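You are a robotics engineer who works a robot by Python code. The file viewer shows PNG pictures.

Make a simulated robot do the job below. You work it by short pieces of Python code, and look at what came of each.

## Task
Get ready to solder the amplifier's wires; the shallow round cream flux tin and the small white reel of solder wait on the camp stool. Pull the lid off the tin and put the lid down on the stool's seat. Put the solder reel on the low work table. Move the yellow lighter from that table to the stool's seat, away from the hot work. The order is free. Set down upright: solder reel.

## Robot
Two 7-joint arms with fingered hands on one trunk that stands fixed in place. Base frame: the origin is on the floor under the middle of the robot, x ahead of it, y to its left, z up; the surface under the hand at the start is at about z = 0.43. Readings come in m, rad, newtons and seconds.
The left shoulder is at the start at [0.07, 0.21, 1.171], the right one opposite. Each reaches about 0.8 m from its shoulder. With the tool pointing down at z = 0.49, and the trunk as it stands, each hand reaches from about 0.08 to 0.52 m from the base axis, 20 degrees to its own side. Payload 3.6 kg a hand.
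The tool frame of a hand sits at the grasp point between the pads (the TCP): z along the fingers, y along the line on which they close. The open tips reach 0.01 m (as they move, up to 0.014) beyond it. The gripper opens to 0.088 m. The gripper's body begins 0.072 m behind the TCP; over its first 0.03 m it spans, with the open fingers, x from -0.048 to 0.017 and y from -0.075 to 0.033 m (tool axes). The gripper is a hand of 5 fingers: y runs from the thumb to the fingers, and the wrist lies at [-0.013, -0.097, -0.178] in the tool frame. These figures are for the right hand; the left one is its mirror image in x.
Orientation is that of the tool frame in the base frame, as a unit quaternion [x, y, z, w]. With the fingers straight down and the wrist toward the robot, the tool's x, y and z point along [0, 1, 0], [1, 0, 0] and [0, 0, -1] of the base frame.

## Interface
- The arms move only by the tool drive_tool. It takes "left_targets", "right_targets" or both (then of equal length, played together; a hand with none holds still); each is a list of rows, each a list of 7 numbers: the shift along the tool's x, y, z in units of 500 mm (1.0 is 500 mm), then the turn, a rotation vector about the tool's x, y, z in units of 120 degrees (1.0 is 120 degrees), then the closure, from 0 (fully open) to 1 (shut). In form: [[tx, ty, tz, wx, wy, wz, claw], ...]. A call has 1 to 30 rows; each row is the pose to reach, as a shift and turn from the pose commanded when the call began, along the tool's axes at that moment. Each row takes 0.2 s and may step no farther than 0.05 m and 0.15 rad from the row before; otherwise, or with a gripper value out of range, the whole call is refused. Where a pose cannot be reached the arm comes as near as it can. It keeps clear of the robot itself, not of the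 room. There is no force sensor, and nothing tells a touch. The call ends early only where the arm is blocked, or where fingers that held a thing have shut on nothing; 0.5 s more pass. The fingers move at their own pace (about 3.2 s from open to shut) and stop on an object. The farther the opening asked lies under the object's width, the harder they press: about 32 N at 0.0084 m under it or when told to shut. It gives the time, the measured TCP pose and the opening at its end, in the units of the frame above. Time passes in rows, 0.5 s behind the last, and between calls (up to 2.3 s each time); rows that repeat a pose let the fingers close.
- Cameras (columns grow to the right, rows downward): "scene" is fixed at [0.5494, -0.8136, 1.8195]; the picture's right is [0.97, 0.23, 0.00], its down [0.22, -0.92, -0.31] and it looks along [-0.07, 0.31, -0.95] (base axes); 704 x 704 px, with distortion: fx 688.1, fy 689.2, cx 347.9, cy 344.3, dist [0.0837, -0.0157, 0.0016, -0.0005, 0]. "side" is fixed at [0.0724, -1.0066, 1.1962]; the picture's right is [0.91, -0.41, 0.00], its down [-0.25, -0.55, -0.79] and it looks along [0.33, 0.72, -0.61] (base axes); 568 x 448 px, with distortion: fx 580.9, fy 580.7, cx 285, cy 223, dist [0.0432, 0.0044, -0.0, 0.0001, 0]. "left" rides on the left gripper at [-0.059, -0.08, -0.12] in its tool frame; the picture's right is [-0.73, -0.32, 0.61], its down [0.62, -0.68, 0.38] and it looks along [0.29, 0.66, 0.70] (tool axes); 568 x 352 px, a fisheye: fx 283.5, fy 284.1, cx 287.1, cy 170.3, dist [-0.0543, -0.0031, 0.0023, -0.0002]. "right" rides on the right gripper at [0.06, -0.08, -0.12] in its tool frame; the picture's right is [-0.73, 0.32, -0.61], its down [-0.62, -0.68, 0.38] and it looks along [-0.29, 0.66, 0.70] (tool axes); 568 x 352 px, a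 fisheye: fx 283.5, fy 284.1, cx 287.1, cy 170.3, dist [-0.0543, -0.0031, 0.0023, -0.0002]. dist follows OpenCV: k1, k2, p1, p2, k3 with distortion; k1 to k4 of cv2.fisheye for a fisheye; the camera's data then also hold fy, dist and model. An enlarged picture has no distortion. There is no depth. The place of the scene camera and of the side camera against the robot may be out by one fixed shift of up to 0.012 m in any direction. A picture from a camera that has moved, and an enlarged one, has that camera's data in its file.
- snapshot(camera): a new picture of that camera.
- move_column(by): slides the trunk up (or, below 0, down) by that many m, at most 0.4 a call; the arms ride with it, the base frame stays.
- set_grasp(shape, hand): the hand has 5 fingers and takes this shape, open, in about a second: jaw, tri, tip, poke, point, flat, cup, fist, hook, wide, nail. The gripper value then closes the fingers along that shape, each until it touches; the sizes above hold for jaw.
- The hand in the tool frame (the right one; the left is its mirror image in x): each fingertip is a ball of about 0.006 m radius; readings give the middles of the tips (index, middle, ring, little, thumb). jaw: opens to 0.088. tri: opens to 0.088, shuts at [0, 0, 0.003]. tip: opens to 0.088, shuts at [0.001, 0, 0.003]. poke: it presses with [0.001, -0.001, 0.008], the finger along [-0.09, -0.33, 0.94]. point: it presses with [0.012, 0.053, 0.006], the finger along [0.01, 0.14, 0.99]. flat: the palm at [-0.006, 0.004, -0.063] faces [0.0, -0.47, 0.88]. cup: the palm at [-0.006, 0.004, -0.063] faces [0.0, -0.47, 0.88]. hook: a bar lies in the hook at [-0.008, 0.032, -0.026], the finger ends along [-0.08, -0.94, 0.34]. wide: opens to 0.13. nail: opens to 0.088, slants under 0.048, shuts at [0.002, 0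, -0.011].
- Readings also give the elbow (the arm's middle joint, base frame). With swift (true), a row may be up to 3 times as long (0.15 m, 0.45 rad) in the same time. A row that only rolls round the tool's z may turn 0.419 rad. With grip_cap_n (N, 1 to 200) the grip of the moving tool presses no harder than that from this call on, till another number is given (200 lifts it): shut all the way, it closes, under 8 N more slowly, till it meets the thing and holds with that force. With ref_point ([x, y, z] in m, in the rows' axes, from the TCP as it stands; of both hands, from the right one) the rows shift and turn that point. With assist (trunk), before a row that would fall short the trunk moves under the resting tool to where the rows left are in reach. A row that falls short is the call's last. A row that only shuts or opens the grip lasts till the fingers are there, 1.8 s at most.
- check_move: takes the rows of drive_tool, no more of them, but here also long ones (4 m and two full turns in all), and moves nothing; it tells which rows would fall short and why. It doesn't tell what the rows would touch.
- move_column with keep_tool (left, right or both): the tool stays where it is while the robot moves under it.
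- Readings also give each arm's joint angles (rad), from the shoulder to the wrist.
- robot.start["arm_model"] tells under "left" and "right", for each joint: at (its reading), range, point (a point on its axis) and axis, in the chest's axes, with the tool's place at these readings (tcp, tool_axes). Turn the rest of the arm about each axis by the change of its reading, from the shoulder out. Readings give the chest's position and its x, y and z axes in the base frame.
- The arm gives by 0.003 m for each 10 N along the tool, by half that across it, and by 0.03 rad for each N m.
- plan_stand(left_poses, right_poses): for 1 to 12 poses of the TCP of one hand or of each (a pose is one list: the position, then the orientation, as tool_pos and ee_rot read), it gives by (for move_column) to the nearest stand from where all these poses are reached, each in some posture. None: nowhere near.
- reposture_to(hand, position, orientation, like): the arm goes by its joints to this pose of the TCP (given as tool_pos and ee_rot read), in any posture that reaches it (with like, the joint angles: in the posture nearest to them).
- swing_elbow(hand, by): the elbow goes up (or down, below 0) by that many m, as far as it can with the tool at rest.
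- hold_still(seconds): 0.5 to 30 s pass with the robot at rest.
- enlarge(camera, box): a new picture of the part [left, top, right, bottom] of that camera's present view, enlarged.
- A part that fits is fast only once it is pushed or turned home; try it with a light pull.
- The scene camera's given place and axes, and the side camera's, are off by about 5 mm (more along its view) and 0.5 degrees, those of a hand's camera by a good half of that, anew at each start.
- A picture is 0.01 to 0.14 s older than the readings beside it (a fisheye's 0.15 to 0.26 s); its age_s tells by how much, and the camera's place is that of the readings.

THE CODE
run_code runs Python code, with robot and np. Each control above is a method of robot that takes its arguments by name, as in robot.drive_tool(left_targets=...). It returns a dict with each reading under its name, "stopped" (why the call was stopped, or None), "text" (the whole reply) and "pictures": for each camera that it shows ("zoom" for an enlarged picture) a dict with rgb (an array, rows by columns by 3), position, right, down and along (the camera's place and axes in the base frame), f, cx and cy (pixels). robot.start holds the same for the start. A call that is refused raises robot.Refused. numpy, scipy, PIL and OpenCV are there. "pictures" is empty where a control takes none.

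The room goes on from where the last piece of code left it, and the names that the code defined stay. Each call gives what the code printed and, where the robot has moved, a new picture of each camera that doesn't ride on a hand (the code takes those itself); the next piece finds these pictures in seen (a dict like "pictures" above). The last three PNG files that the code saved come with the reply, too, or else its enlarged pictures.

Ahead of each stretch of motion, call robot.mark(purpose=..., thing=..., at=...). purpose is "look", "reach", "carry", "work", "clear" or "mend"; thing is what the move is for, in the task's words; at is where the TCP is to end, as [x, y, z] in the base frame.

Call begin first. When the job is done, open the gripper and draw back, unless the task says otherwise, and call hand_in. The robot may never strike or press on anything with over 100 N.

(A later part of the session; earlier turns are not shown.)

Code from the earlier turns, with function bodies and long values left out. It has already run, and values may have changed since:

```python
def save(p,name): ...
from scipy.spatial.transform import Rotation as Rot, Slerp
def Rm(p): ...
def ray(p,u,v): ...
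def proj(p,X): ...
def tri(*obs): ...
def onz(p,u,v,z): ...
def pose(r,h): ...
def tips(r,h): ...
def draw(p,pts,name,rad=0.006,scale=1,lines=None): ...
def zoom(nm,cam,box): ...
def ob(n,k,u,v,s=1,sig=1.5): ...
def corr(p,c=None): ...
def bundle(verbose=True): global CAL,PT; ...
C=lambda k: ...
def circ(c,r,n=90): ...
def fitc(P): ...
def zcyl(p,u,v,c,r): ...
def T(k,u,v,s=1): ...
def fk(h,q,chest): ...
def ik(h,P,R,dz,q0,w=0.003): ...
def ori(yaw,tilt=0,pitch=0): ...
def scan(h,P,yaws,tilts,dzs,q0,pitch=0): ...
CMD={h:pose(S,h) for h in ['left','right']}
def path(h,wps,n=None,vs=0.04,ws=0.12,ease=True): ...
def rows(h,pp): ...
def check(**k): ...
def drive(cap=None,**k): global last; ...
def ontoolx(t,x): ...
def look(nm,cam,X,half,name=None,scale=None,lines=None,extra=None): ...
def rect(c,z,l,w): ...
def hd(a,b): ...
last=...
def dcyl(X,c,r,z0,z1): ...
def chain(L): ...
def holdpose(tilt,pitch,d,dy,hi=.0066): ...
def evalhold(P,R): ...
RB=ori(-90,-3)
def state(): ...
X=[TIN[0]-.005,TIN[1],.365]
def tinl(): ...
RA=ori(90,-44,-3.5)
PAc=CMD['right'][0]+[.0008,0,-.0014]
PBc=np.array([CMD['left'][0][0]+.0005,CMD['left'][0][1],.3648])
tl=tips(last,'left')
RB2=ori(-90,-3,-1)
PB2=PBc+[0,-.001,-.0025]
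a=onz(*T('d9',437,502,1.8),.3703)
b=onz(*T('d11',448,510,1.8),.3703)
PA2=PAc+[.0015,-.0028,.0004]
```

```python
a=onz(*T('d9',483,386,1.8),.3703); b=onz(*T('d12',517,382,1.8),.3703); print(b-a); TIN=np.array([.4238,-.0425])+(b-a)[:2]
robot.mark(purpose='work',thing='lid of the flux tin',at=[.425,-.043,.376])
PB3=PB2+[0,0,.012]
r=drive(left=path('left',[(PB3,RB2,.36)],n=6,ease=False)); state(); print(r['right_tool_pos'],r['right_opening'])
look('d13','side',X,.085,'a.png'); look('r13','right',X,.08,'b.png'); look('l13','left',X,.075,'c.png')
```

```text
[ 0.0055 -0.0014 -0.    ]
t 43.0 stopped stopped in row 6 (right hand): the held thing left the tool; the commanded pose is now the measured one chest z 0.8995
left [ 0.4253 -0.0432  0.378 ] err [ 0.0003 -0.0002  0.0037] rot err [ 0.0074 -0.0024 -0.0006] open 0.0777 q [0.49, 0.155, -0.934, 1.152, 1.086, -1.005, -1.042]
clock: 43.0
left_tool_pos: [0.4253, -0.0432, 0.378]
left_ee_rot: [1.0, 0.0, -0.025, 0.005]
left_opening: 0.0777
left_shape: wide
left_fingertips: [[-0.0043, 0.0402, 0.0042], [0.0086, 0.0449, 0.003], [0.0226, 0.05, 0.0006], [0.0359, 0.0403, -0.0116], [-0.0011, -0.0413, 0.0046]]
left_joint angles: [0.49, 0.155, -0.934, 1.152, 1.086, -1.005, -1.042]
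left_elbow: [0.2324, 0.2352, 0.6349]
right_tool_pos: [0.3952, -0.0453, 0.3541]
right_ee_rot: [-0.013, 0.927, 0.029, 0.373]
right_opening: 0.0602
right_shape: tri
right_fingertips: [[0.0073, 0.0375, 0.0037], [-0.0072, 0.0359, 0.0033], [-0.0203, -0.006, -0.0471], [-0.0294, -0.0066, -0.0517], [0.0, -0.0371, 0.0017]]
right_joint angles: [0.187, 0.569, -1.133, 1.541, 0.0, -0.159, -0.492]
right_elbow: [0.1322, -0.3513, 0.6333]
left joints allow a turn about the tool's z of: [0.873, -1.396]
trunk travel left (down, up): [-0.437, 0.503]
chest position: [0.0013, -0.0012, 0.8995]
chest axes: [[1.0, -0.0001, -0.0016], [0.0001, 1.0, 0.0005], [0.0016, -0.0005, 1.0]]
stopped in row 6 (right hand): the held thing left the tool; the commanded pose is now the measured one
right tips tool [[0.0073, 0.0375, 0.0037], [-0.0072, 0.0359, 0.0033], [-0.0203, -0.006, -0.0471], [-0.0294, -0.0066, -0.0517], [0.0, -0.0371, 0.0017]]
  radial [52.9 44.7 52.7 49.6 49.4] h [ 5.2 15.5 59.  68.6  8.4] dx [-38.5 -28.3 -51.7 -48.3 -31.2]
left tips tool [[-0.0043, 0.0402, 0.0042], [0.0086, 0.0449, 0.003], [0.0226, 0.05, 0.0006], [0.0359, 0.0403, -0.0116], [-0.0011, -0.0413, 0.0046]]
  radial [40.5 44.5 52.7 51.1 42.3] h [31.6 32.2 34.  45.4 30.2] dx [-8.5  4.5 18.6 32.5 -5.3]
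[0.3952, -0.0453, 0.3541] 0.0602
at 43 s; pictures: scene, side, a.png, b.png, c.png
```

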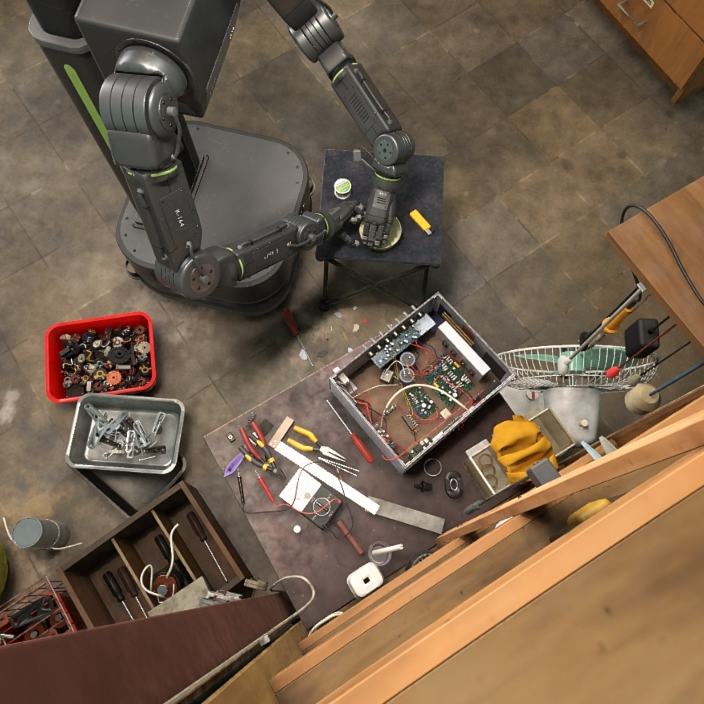

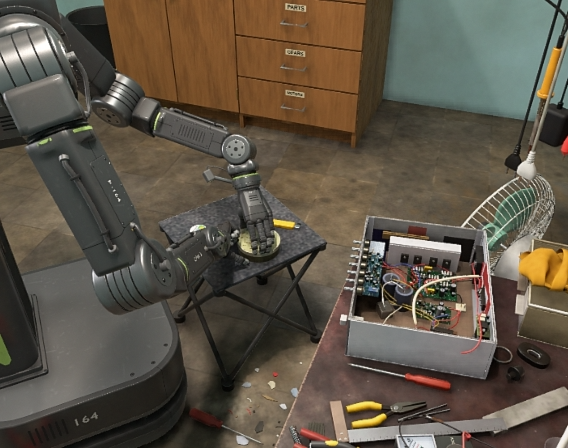

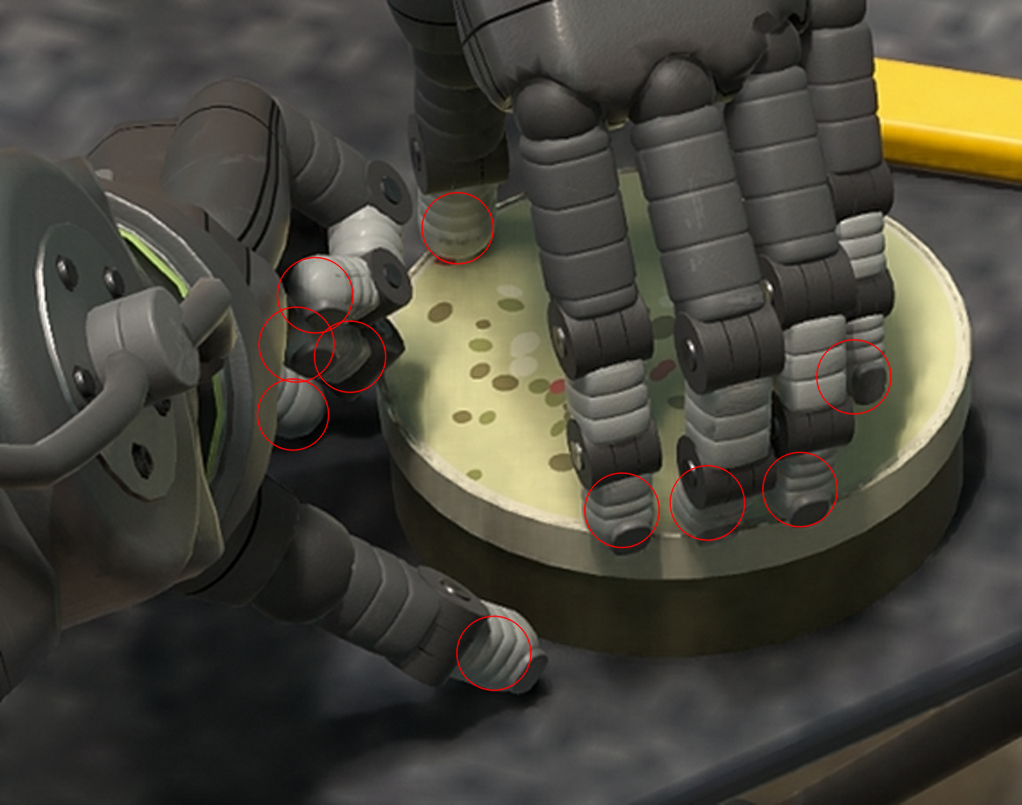

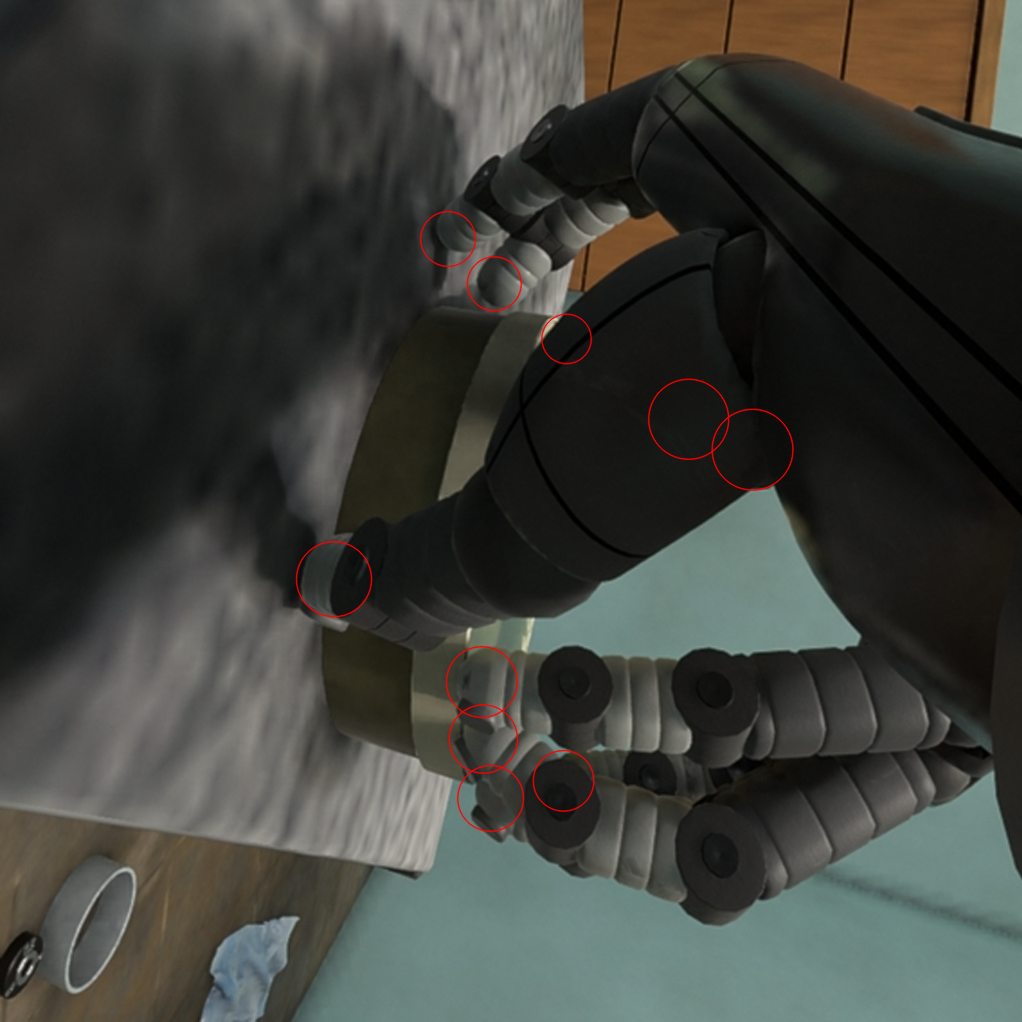

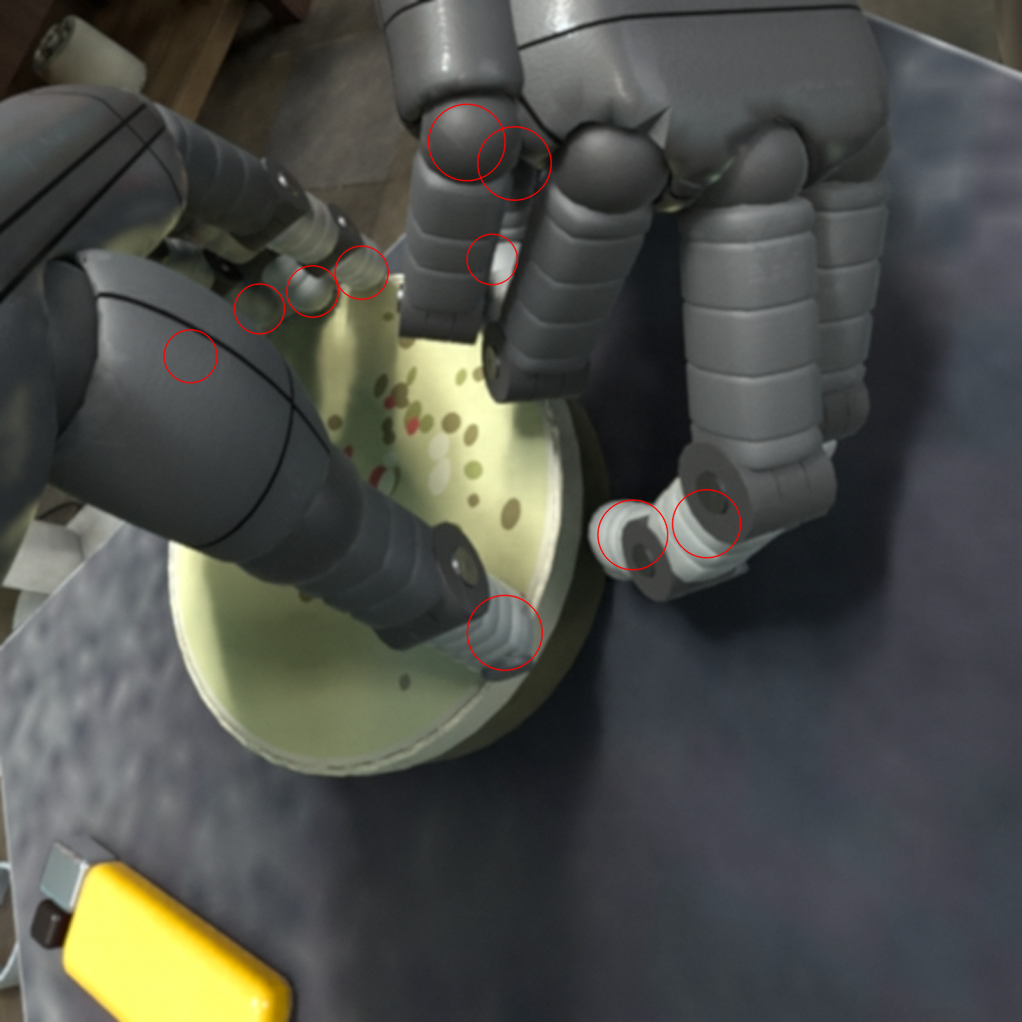

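```python
for h in CMD: CMD[h]=pose(last,h)
for n,a,b in [('olive big',(439,313),(511,514)),('small',(483,324),(473,500)),('green',(480,345),(473,469)),('pink',(558,386),(412,425))]:
    print(n,tri(T('d13',*a,1.8),T('l13',*b,1.8)))
print('before',tri(T('d12',389,355,1.8),T('l12',568,456,1.8)),tri(T('d12',385,376,1.8),T('l12',568,427,1.8)),tri(T('d11',457,259,1.8),T('l11',524,611,1.8)),tri(T('d9',446,252,1.8),T('l9',539,621,1.8)))
X=[.448,-.043,.36]
look('d14','side',X,.07); look('s14','scene',X,.07); look('r14','right',X,.06)
TIN=np.array([.4485,-.0425])
draw(C('d14'),[],'a.png',scale=1.8,lines=tinl()); draw(C('s14'),[],'b.png',scale=1.4,lines=tinl()); draw(C('r14'),[],'c.png',scale=1.8)
```

```text
olive big (array([ 0.4146, -0.0188,  0.3704]), [0.0005, 0.0005])
small (array([ 0.42  , -0.0248,  0.3705]), [0.0004, 0.0004])
green (array([ 0.4175, -0.0298,  0.3705]), [0.0004, 0.0004])
pink (array([ 0.4252, -0.0452,  0.3705]), [0.0004, 0.0004])
before (array([ 0.4029, -0.0256,  0.3702]), [0.0004, 0.0004]) (array([ 0.4004, -0.0305,  0.3702]), [0.0004, 0.0004]) (array([ 0.4222, -0.0073,  0.3711]), [0.0005, 0.0005]) (array([ 0.4208, -0.0048,  0.371 ]), [0.0001, 0.0001])
at 43 s; pictures: a.png, b.png, c.png
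```

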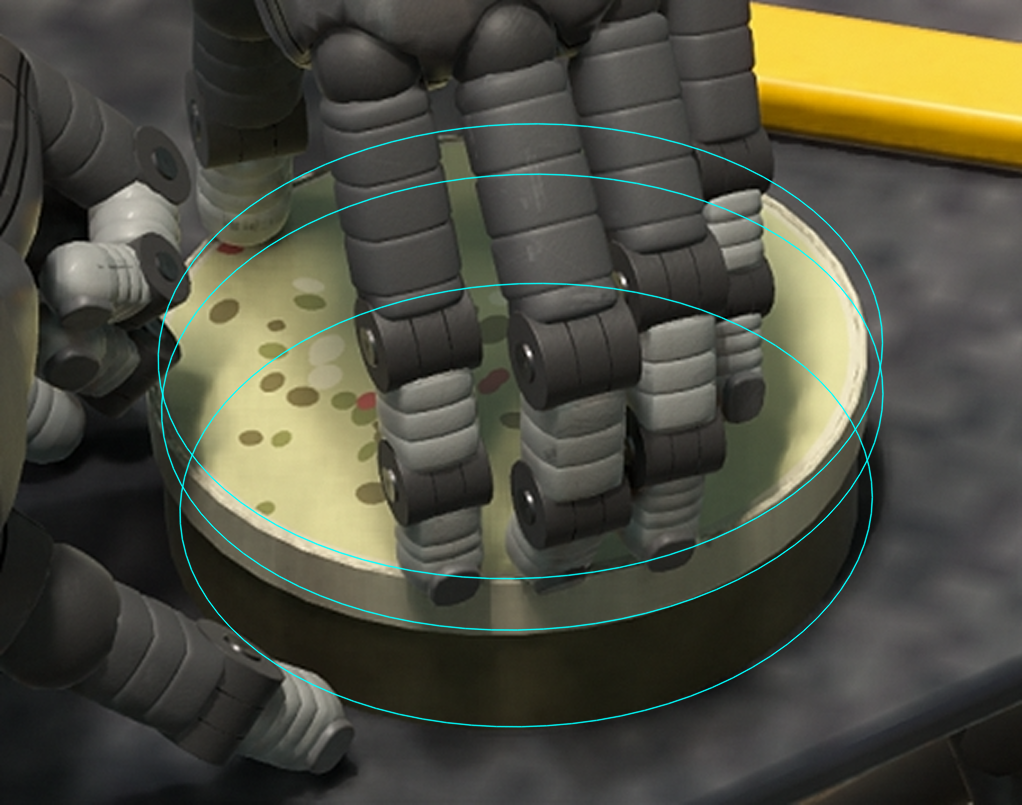

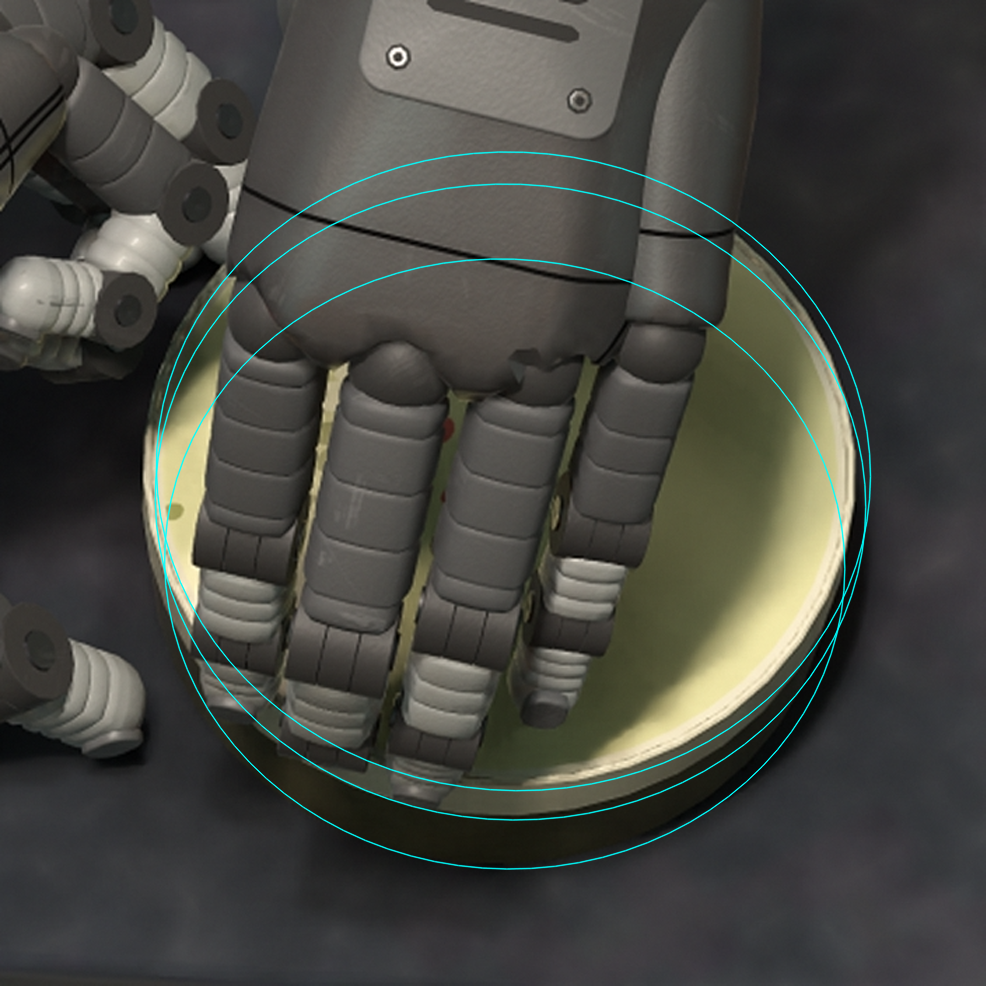

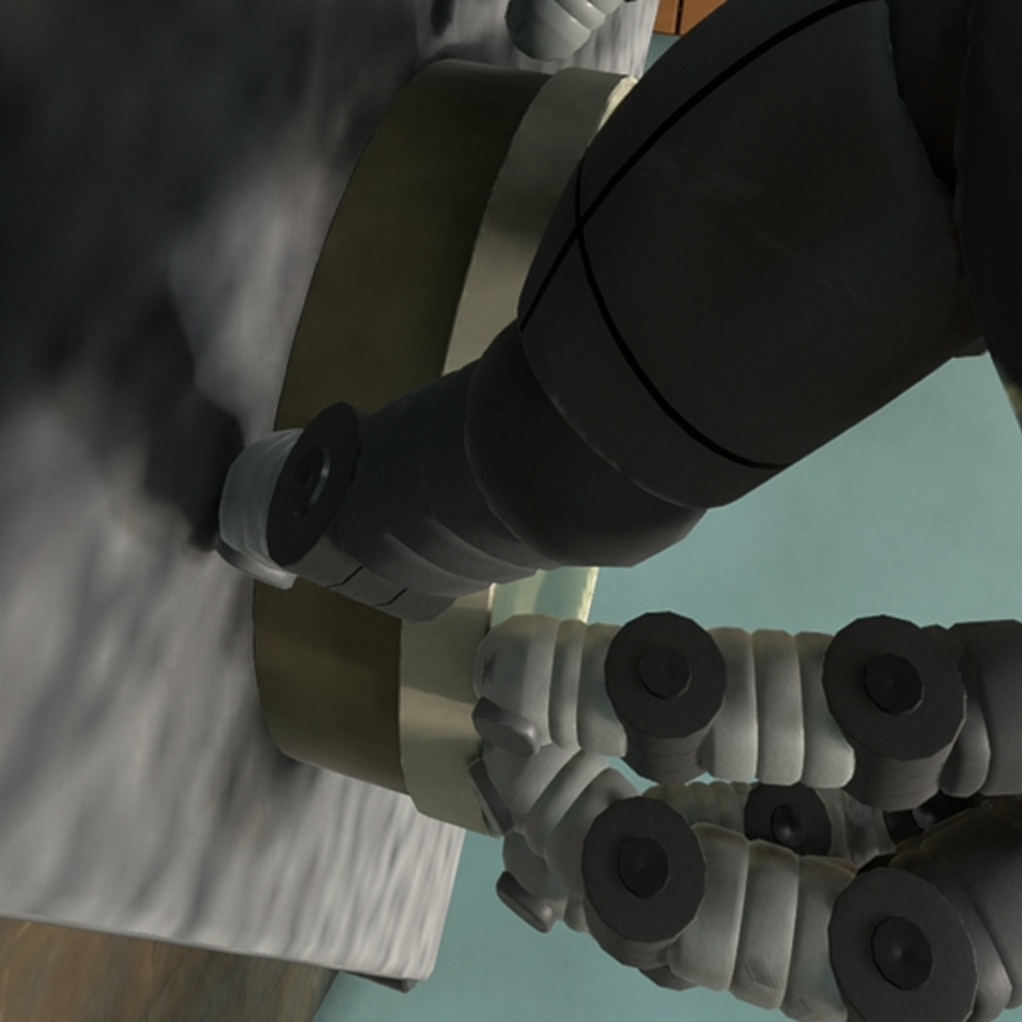

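```python
TIN=np.array([.4465,-.0435]); ZS=.343
PB4=np.array([TIN[0]-.003,TIN[1]+.002,.3650])
robot.mark(purpose='mend',thing='lid of the flux tin',at=PB4.tolist())
P0=CMD['left'][0]
pl=[(P0+[.001,0,.004],RB2,.13),(P0+[.006,.001,.006],RB2,.13),(P0+[.013,.001,.006],RB2,.13),(PB4+[-.001,0,.017],RB2,.13),(PB4+[0,0,.012],RB2,.13),(PB4+[0,0,.005],RB2,.13),(PB4+[0,0,.001],RB2,.15),(PB4,RB2,.15)]
PA3=CMD['right'][0]+[0,0,.001]
r=drive(left=pl,right=[(PA3,CMD['right'][1],0.)]*len(pl)); state()
r=drive(cap=9,left=[(PB4,RB2,.34)]); state()
X=[.44,-.043,.365]
look('d15','side',X,.085,'a.png'); look('r15','right',X,.07,'b.png'); look('l15','left',X,.075,'c.png')
```

```text
t 45.0 stopped None chest z 0.8996
left [ 0.4434 -0.0404  0.3639] err [-0.0001  0.0011 -0.0011] rot err [-0.0026 -0.0024 -0.0004] open 0.1099 q [0.529, 0.103, -0.909, 0.988, 1.143, -0.981, -1.166]
right [ 0.3958 -0.0436  0.3552] err [0.0006 0.0017 0.0001] rot err [0. 0. 0.] open 0.0874 q [0.185, 0.571, -1.133, 1.546, 0.0, -0.162, -0.492]
right tips tool [[0.0069, 0.0487, 0.0021], [-0.0082, 0.0502, 0.003], [-0.0203, -0.006, -0.0471], [-0.0294, -0.0066, -0.0517], [0.0, -0.0501, 0.001]]
  radial [74.5 67.4 68.9 65.7 69.1] h [ 8.1 17.9 59.9 69.5  9.3] dx [-56.5 -45.  -68.3 -64.9 -47.7]
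left tips tool [[-0.0053, 0.0596, -0.0043], [0.0091, 0.0611, -0.0027], [0.0227, 0.0613, -0.0059], [0.0358, 0.0564, -0.0221], [0.0008, -0.0611, -0.0056]]
  radial [57.  58.3 61.4 62.7 64.3] h [26.6 24.4 26.9 42.3 25.2] dx [-8.1  6.2 19.9 33.8 -2.1]
t 46.2 stopped None chest z 0.8996
left [ 0.4426 -0.0417  0.3657] err [-0.0009 -0.0002  0.0007] rot err [-0.0026 -0.0024 -0.0004] open 0.0943 q [0.529, 0.103, -0.909, 0.99, 1.143, -0.981, -1.166]
right tips tool [[0.0069, 0.0487, 0.0021], [-0.0082, 0.0502, 0.003], [-0.0203, -0.006, -0.0471], [-0.0294, -0.0066, -0.0517], [0.0, -0.0501, 0.001]]
  radial [74.6 67.5 69.  65.8 69.2] h [ 8.2 18.  60.  69.6  9.4] dx [-56.6 -45.1 -68.4 -65.  -47.8]
left tips tool [[-0.0053, 0.0545, 0.0002], [0.0089, 0.0535, 0.0019], [0.023, 0.052, 0.0003], [0.0359, 0.047, -0.0161], [-0.0006, -0.0522, -0.001]]
  radial [53.5 52.  53.7 55.6 54.2] h [23.9 21.4 22.3 37.9 22.7] dx [-9.2  4.9 19.1 32.8 -4.5]
at 46 s; pictures: scene, side, a.png, b.png, c.png
```

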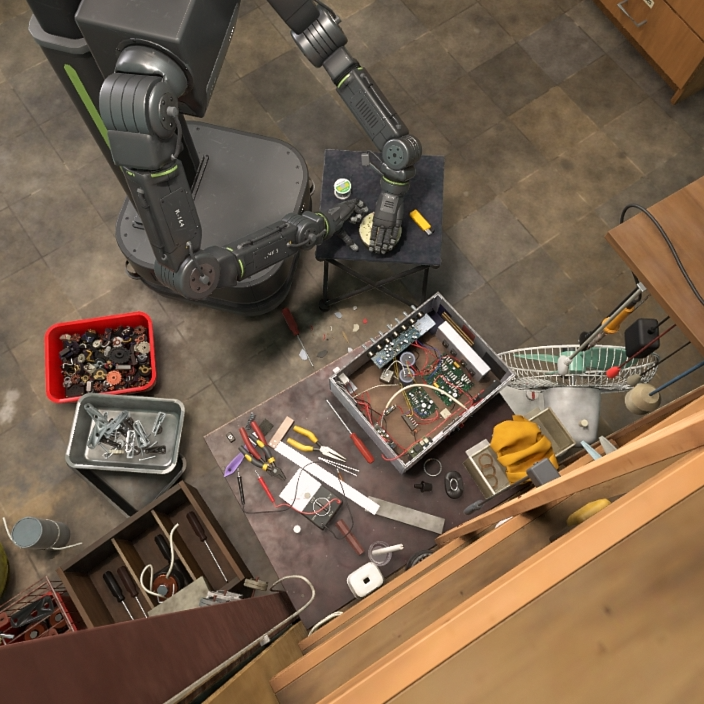

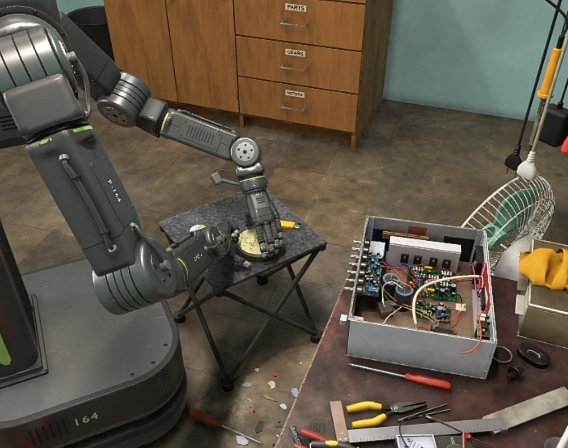

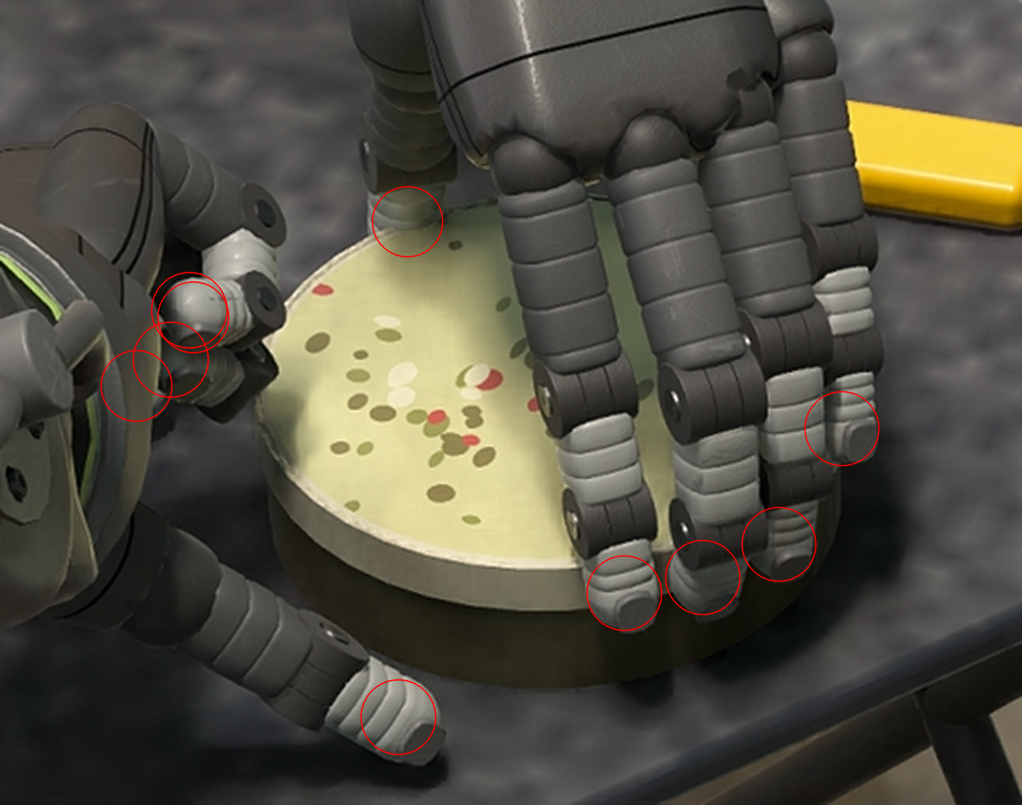

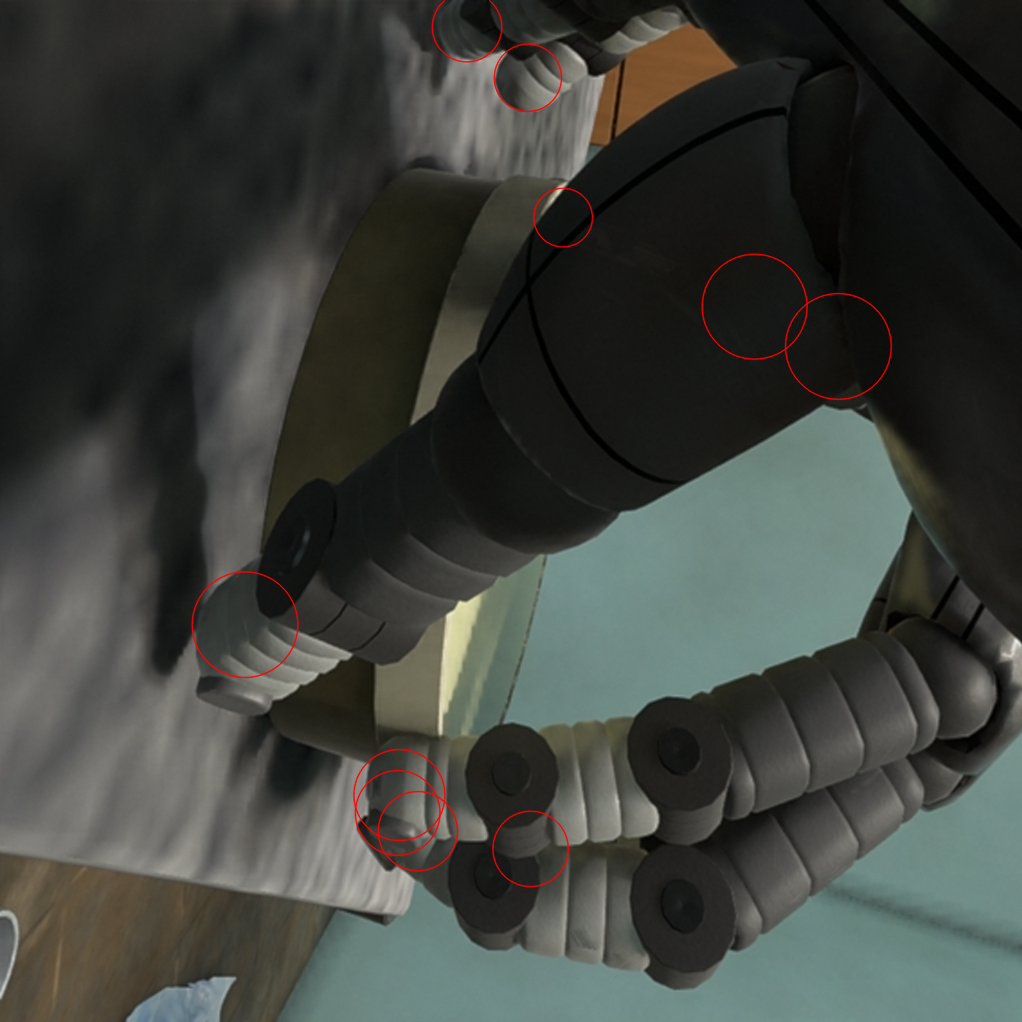

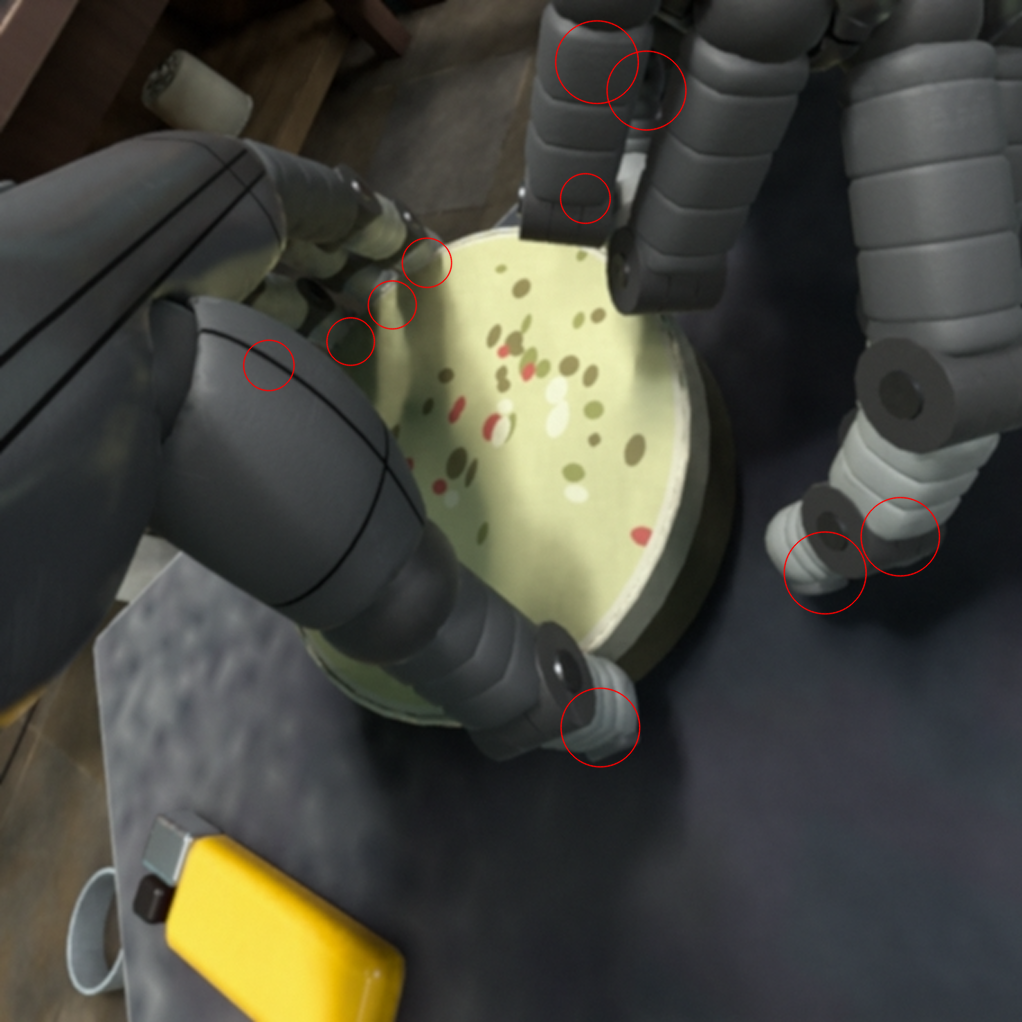

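```python
PB5=PB4+[0,0,.009]
robot.mark(purpose='work',thing='lid of the flux tin',at=PB5.tolist())
r=drive(left=path('left',[(PB5,RB2,.34)],n=4,ease=False)); state()
look('d16','side',X,.085,'a.png'); look('r16','right',X,.07,'b.png'); look('l16','left',X,.075,'c.png')
```

```text
t 47.5 stopped None chest z 0.8996
left [ 0.4426 -0.04    0.3744] err [-0.0009  0.0015  0.0004] rot err [ 0.0015 -0.0044  0.0015] open 0.0938 q [0.527, 0.12, -0.911, 1.042, 1.129, -1.0, -1.126]
right tips tool [[0.0069, 0.0487, 0.0021], [-0.0082, 0.0502, 0.003], [-0.0203, -0.006, -0.0471], [-0.0294, -0.0066, -0.0517], [0.0, -0.0501, 0.001]]
  radial [74.5 67.4 68.9 65.7 69.1] h [ 8.1 17.9 59.9 69.5  9.3] dx [-56.5 -45.  -68.3 -64.9 -47.7]
left tips tool [[-0.0051, 0.0523, 0.0015], [0.0094, 0.0533, 0.0021], [0.0221, 0.0514, -0.0003], [0.0359, 0.047, -0.0161], [0.0001, -0.0524, -0.0005]]
  radial [49.6 50.1 51.2 54.2 56. ] h [31.  29.7 31.5 46.5 31.1] dx [-8.9  5.5 18.3 32.8 -3.9]
at 47 s; pictures: scene, side, a.png, b.png, c.png
```

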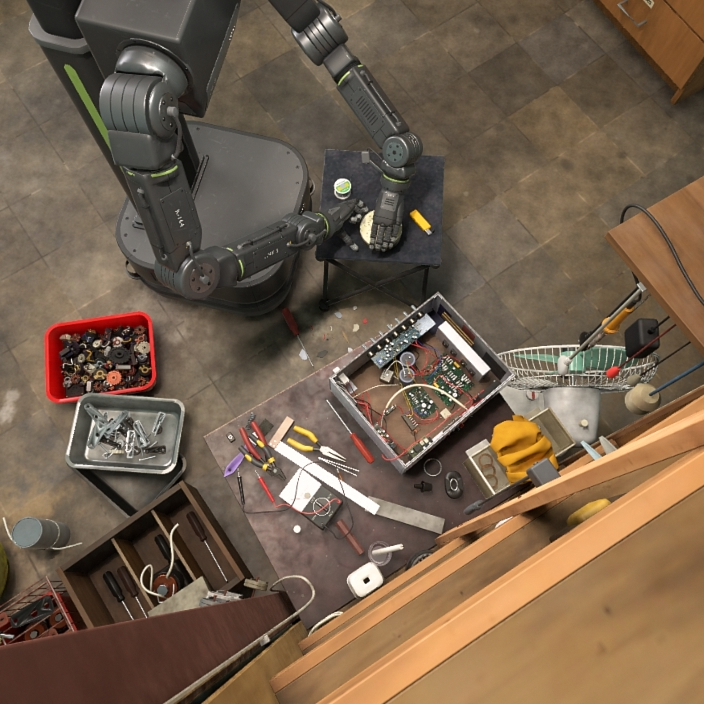

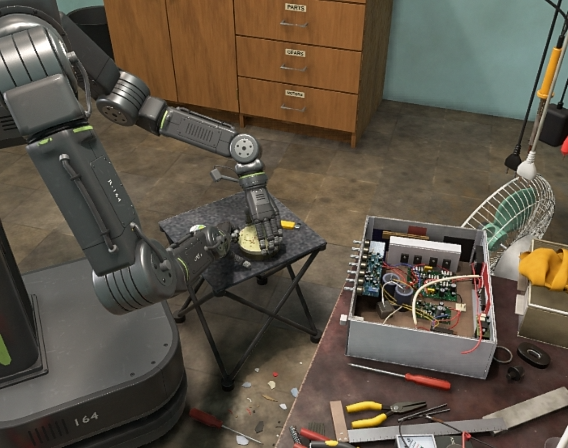

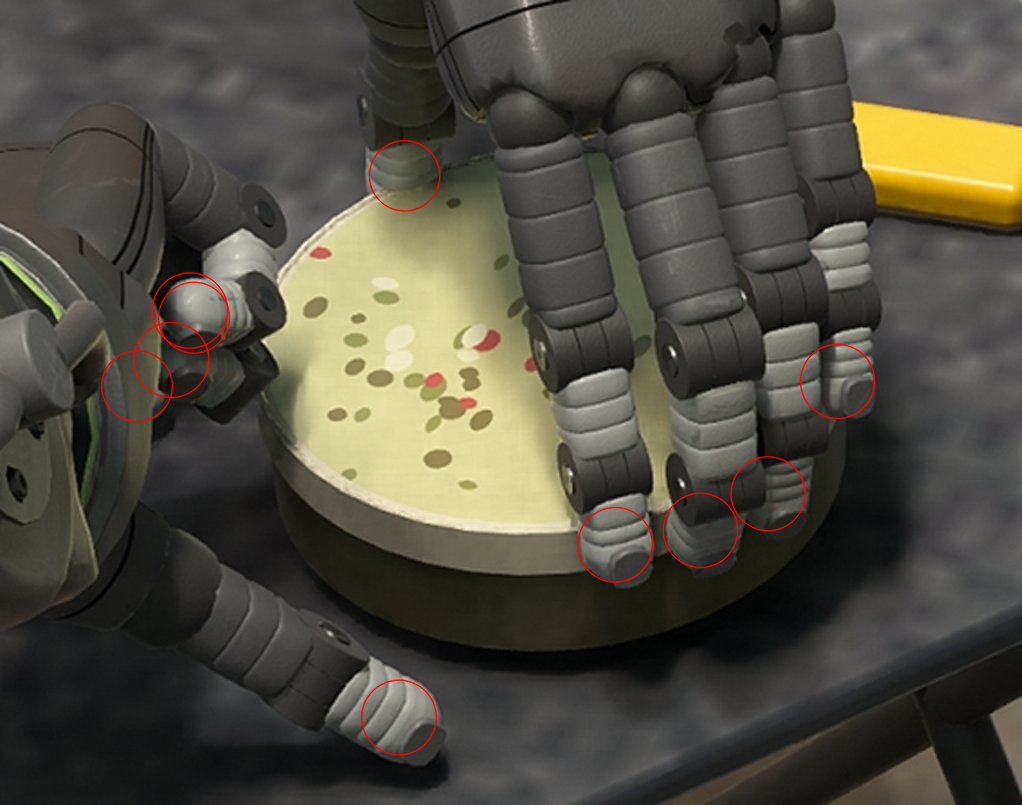

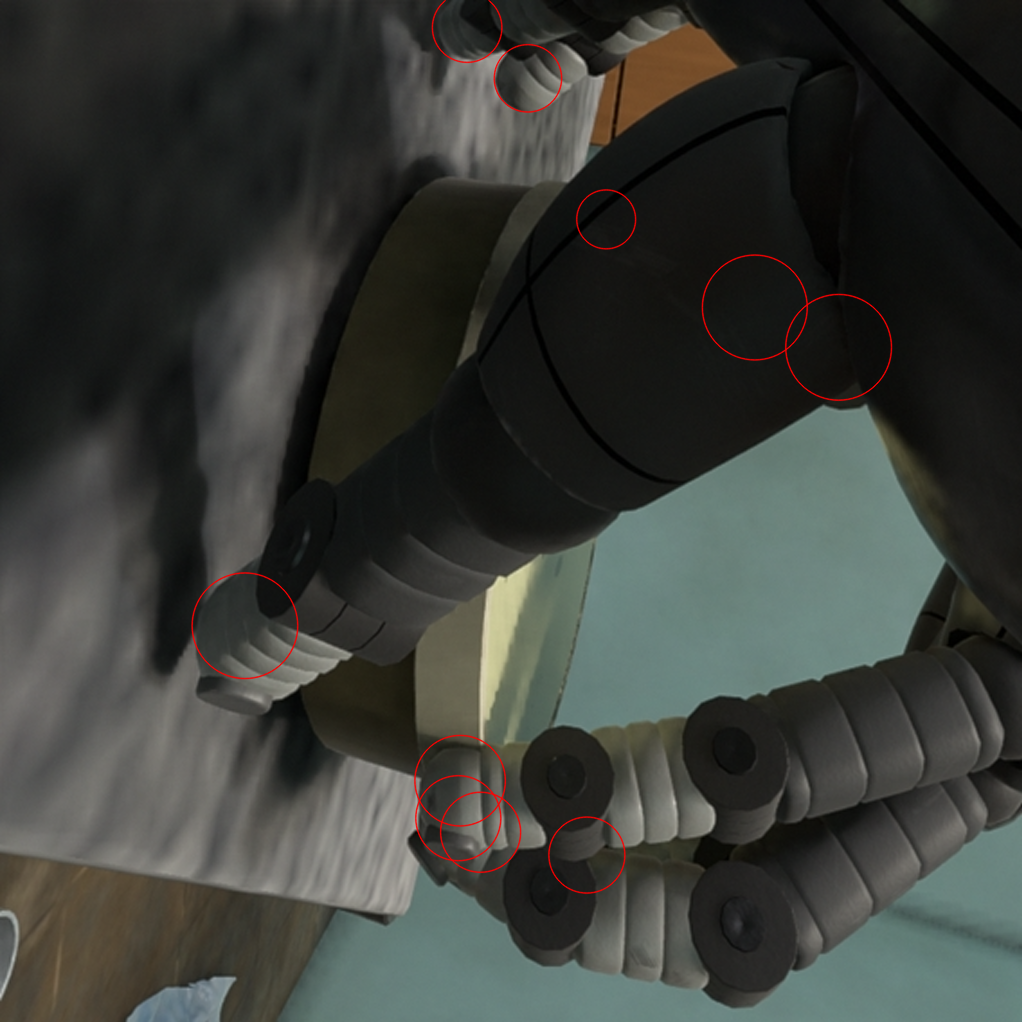

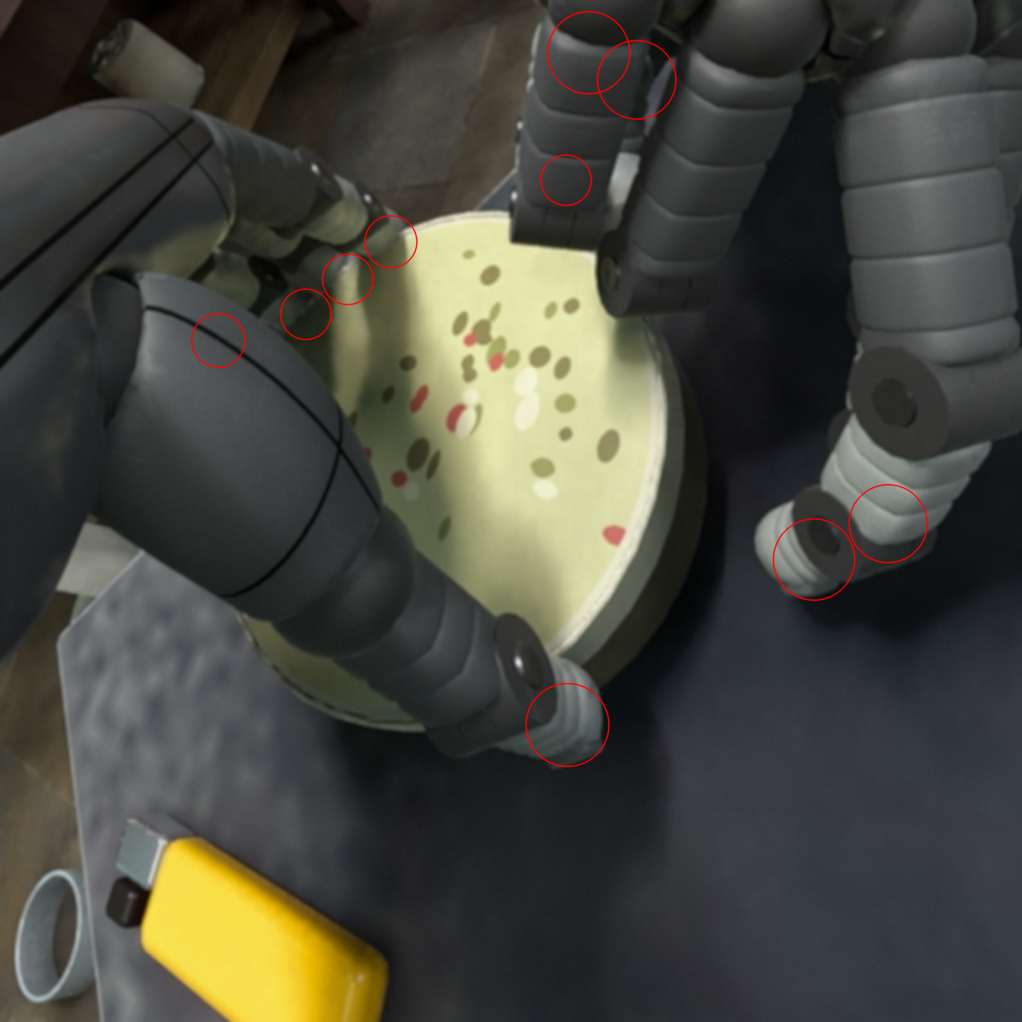

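```python
Pl,Rl=pose(last,'left')
Xp,e=tri(T('d16',362,108,1.8),T('l16',526,668,1.8)); print('thumb IP pin',Rl.inv().apply(Xp-Pl),e)
Xp,e=tri(T('d16',567,481,1.8),T('r16',566,776,1.8)); print('idx DIP pin',Rl.inv().apply(Xp-Pl),e)
Xp,e=tri(T('d16',539,354,1.8),T('r16',735,748,1.8)); print('idx PIP pin',Rl.inv().apply(Xp-Pl),e)
Xp,e=tri(T('d16',681,486,1.8),T('r16',548,890,1.8)); print('mid DIP pin',Rl.inv().apply(Xp-Pl),e)
Xp,e=tri(T('d16',672,355,1.8),T('r16',742,922,1.8)); print('mid PIP pin',Rl.inv().apply(Xp-Pl),e)
SP={'pinkrim':PT['pinkrim'],'olive':PT['olive'],'olive2':PT['olive2']}
now=np.array([tri(T('d16',*a,1.8),T('l16',*b,1.8))[0] for a,b in [((321,253),(614,535)),((453,203),(445,528)),((438,458),(490,275))]]); print(now, now-np.array(list(SP.values())))
E=[onz(*T('l1',270,0,1.8),.342),onz(*T('l1',1021,464,1.8),.342),onz(*T('l7',0,842,1.8),.342),onz(*T('l7',555,350,1.8),.342),onz(*T('s_stool',100,555),.338),onz(*T('s_stool',590,584),.338),onz(*T('d_stool',230,377),.338),onz(*T('d_stool',520,249),.338)]
ea=np.radians(9.9); et=np.array([np.cos(ea),np.sin(ea)]); en=np.array([-np.sin(ea),np.cos(ea)]); T0=np.array([.4238,-.0425])
for p in E: print(p,'along',round((p[:2]-T0)@et,4),'normal',round((p[:2]-T0)@en,4))
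zoom('e1','side',[195,255,305,340]); draw(C('e1'),[],'a.png',scale=1.8)
zoom('e2','scene',[305,225,415,335]); draw(C('e2'),[],'b.png',scale=1.4)
qr=np.array(last['right_joint angles']); ql=np.array(last['left_joint angles'])
for dz in [-.27,-.35,-.4,-.45]:
    for yaw in [-40,-30]:
        q,e,pts=ik('right',np.array([.418,-.09,.35]),ori(yaw,78)*Rot.from_euler('z',4,degrees=True),dz,np.array([0,.3,-.6,1.4,-.3,.3,1.8])); print('R',dz,yaw,q.round(2),round(e,4),pts[3].round(2),pts[5].round(2))
    for yaw in [-137,-127]:
        q,e,pts=ik('left',np.array([.43,-.075,.36]),ori(yaw),dz,ql); print('L',dz,yaw,q.round(2),round(e,4),pts[3].round(2),pts[5].round(2))
```

```text
thumb IP pin [-0.0082 -0.0488 -0.0196] [0.0008, 0.0008]
idx DIP pin [-0.0127  0.0502 -0.0121] [0.0, 0.0]
idx PIP pin [-0.0143  0.042  -0.0321] [0.0, 0.0]
mid DIP pin [ 0.0035  0.059  -0.0122] [0.0003, 0.0003]
mid PIP pin [ 0.0028  0.0559 -0.0365] [0.0003, 0.0003]
[[ 0.4214 -0.0056  0.3774]
 [ 0.4415 -0.0161  0.3891]
 [ 0.4194 -0.0629  0.3764]] [[ 0.0248  0.0005  0.0076]
 [ 0.02   -0.0126  0.0192]
 [ 0.023   0.001   0.0068]]
[ 0.5188 -0.0987  0.342 ] along 0.0839 normal -0.0717
[ 0.3626 -0.1246  0.342 ] along -0.0744 normal -0.0704
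[ 0.5248 -0.0966  0.342 ] along 0.0902 normal -0.0707
[ 0.337  -0.1288  0.342 ] along -0.1003 normal -0.0701
[ 0.3363 -0.1316  0.338 ] along -0.1015 normal -0.0727
[ 0.5806 -0.089   0.338 ] along 0.1465 normal -0.0728
[ 0.3369 -0.1326  0.338 ] along -0.1011 normal -0.0738
[ 0.5789 -0.0935  0.338 ] along 0.144 normal -0.0769
R -0.27 -40 [-0.1   0.23 -0.66  1.05  0.81  0.61  1.02] 0.0 [ 0.06 -0.26  0.6 ] [ 0.23 -0.16  0.38]
R -0.27 -30 [-0.03  0.32 -0.75  1.03  0.64  0.58  1.25] 0.0 [ 0.08 -0.29  0.6 ] [ 0.25 -0.19  0.38]
L -0.27 -137 [ 0.87 -0.28 -1.5   0.21  1.8  -1.19 -2.11] 0.0094 [0.29 0.1  0.72] [ 0.5  -0.01  0.54]
L -0.27 -127 [ 0.85 -0.22 -1.49  0.31  1.82 -1.12 -1.95] 0.0009 [0.29 0.12 0.71] [ 0.5  -0.    0.54]
R -0.35 -40 [-0.28  0.31 -0.53  1.54  1.15  0.38  0.58] 0.0 [ 0.01 -0.29  0.53] [ 0.23 -0.16  0.38]
R -0.35 -30 [-0.21  0.42 -0.59  1.52  0.9   0.31  0.91] 0.0 [ 0.03 -0.32  0.54] [ 0.25 -0.19  0.38]
L -0.35 -137 [ 1.07 -0.01 -1.75  0.84  2.   -1.14 -1.75] 0.0001 [0.34 0.18 0.67] [ 0.51 -0.02  0.54]
L -0.35 -127 [ 1.03  0.07 -1.67  0.97  1.89 -1.05 -1.54] 0.0 [0.33 0.2  0.66] [ 0.5  -0.01  0.54]
R -0.4 -40 [-0.38  0.28 -0.42  1.77  1.5   0.26  0.15] 0.0001 [-0.01 -0.28  0.48] [ 0.23 -0.16  0.38]
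R -0.4 -30 [-0.28  0.47 -0.53  1.75  1.4   0.21  0.39] 0.0 [ 0.02 -0.34  0.49] [ 0.25 -0.19  0.38]
L -0.4 -137 [ 1.19  0.07 -1.78  1.05  2.05 -1.13 -1.62] 0.0001 [0.35 0.2  0.65] [ 0.51 -0.02  0.54]
L -0.4 -127 [ 1.15  0.14 -1.7   1.15  1.93 -1.04 -1.42] 0.0 [0.35 0.22 0.64] [ 0.5  -0.01  0.54]
R -0.45 -40 [-0.49  0.08 -0.22  1.97 -0.21 -0.12  1.68] 0.0 [-0.05 -0.23  0.44] [ 0.23 -0.16  0.38]
R -0.45 -30 [-0.41  0.3  -0.29  1.95  0.26 -0.11  1.39] 0.0 [-0.02 -0.29  0.44] [ 0.25 -0.19  0.38]
L -0.45 -137 [ 1.31  0.12 -1.79  1.19  2.1  -1.13 -1.53] 0.0 [0.37 0.22 0.64] [ 0.51 -0.02  0.54]
L -0.45 -127 [ 1.26  0.19 -1.72  1.29  1.98 -1.05 -1.32] 0.0 [0.36 0.24 0.62] [ 0.5  -0.01  0.54]
at 47 s; pictures: a.png, b.png
```

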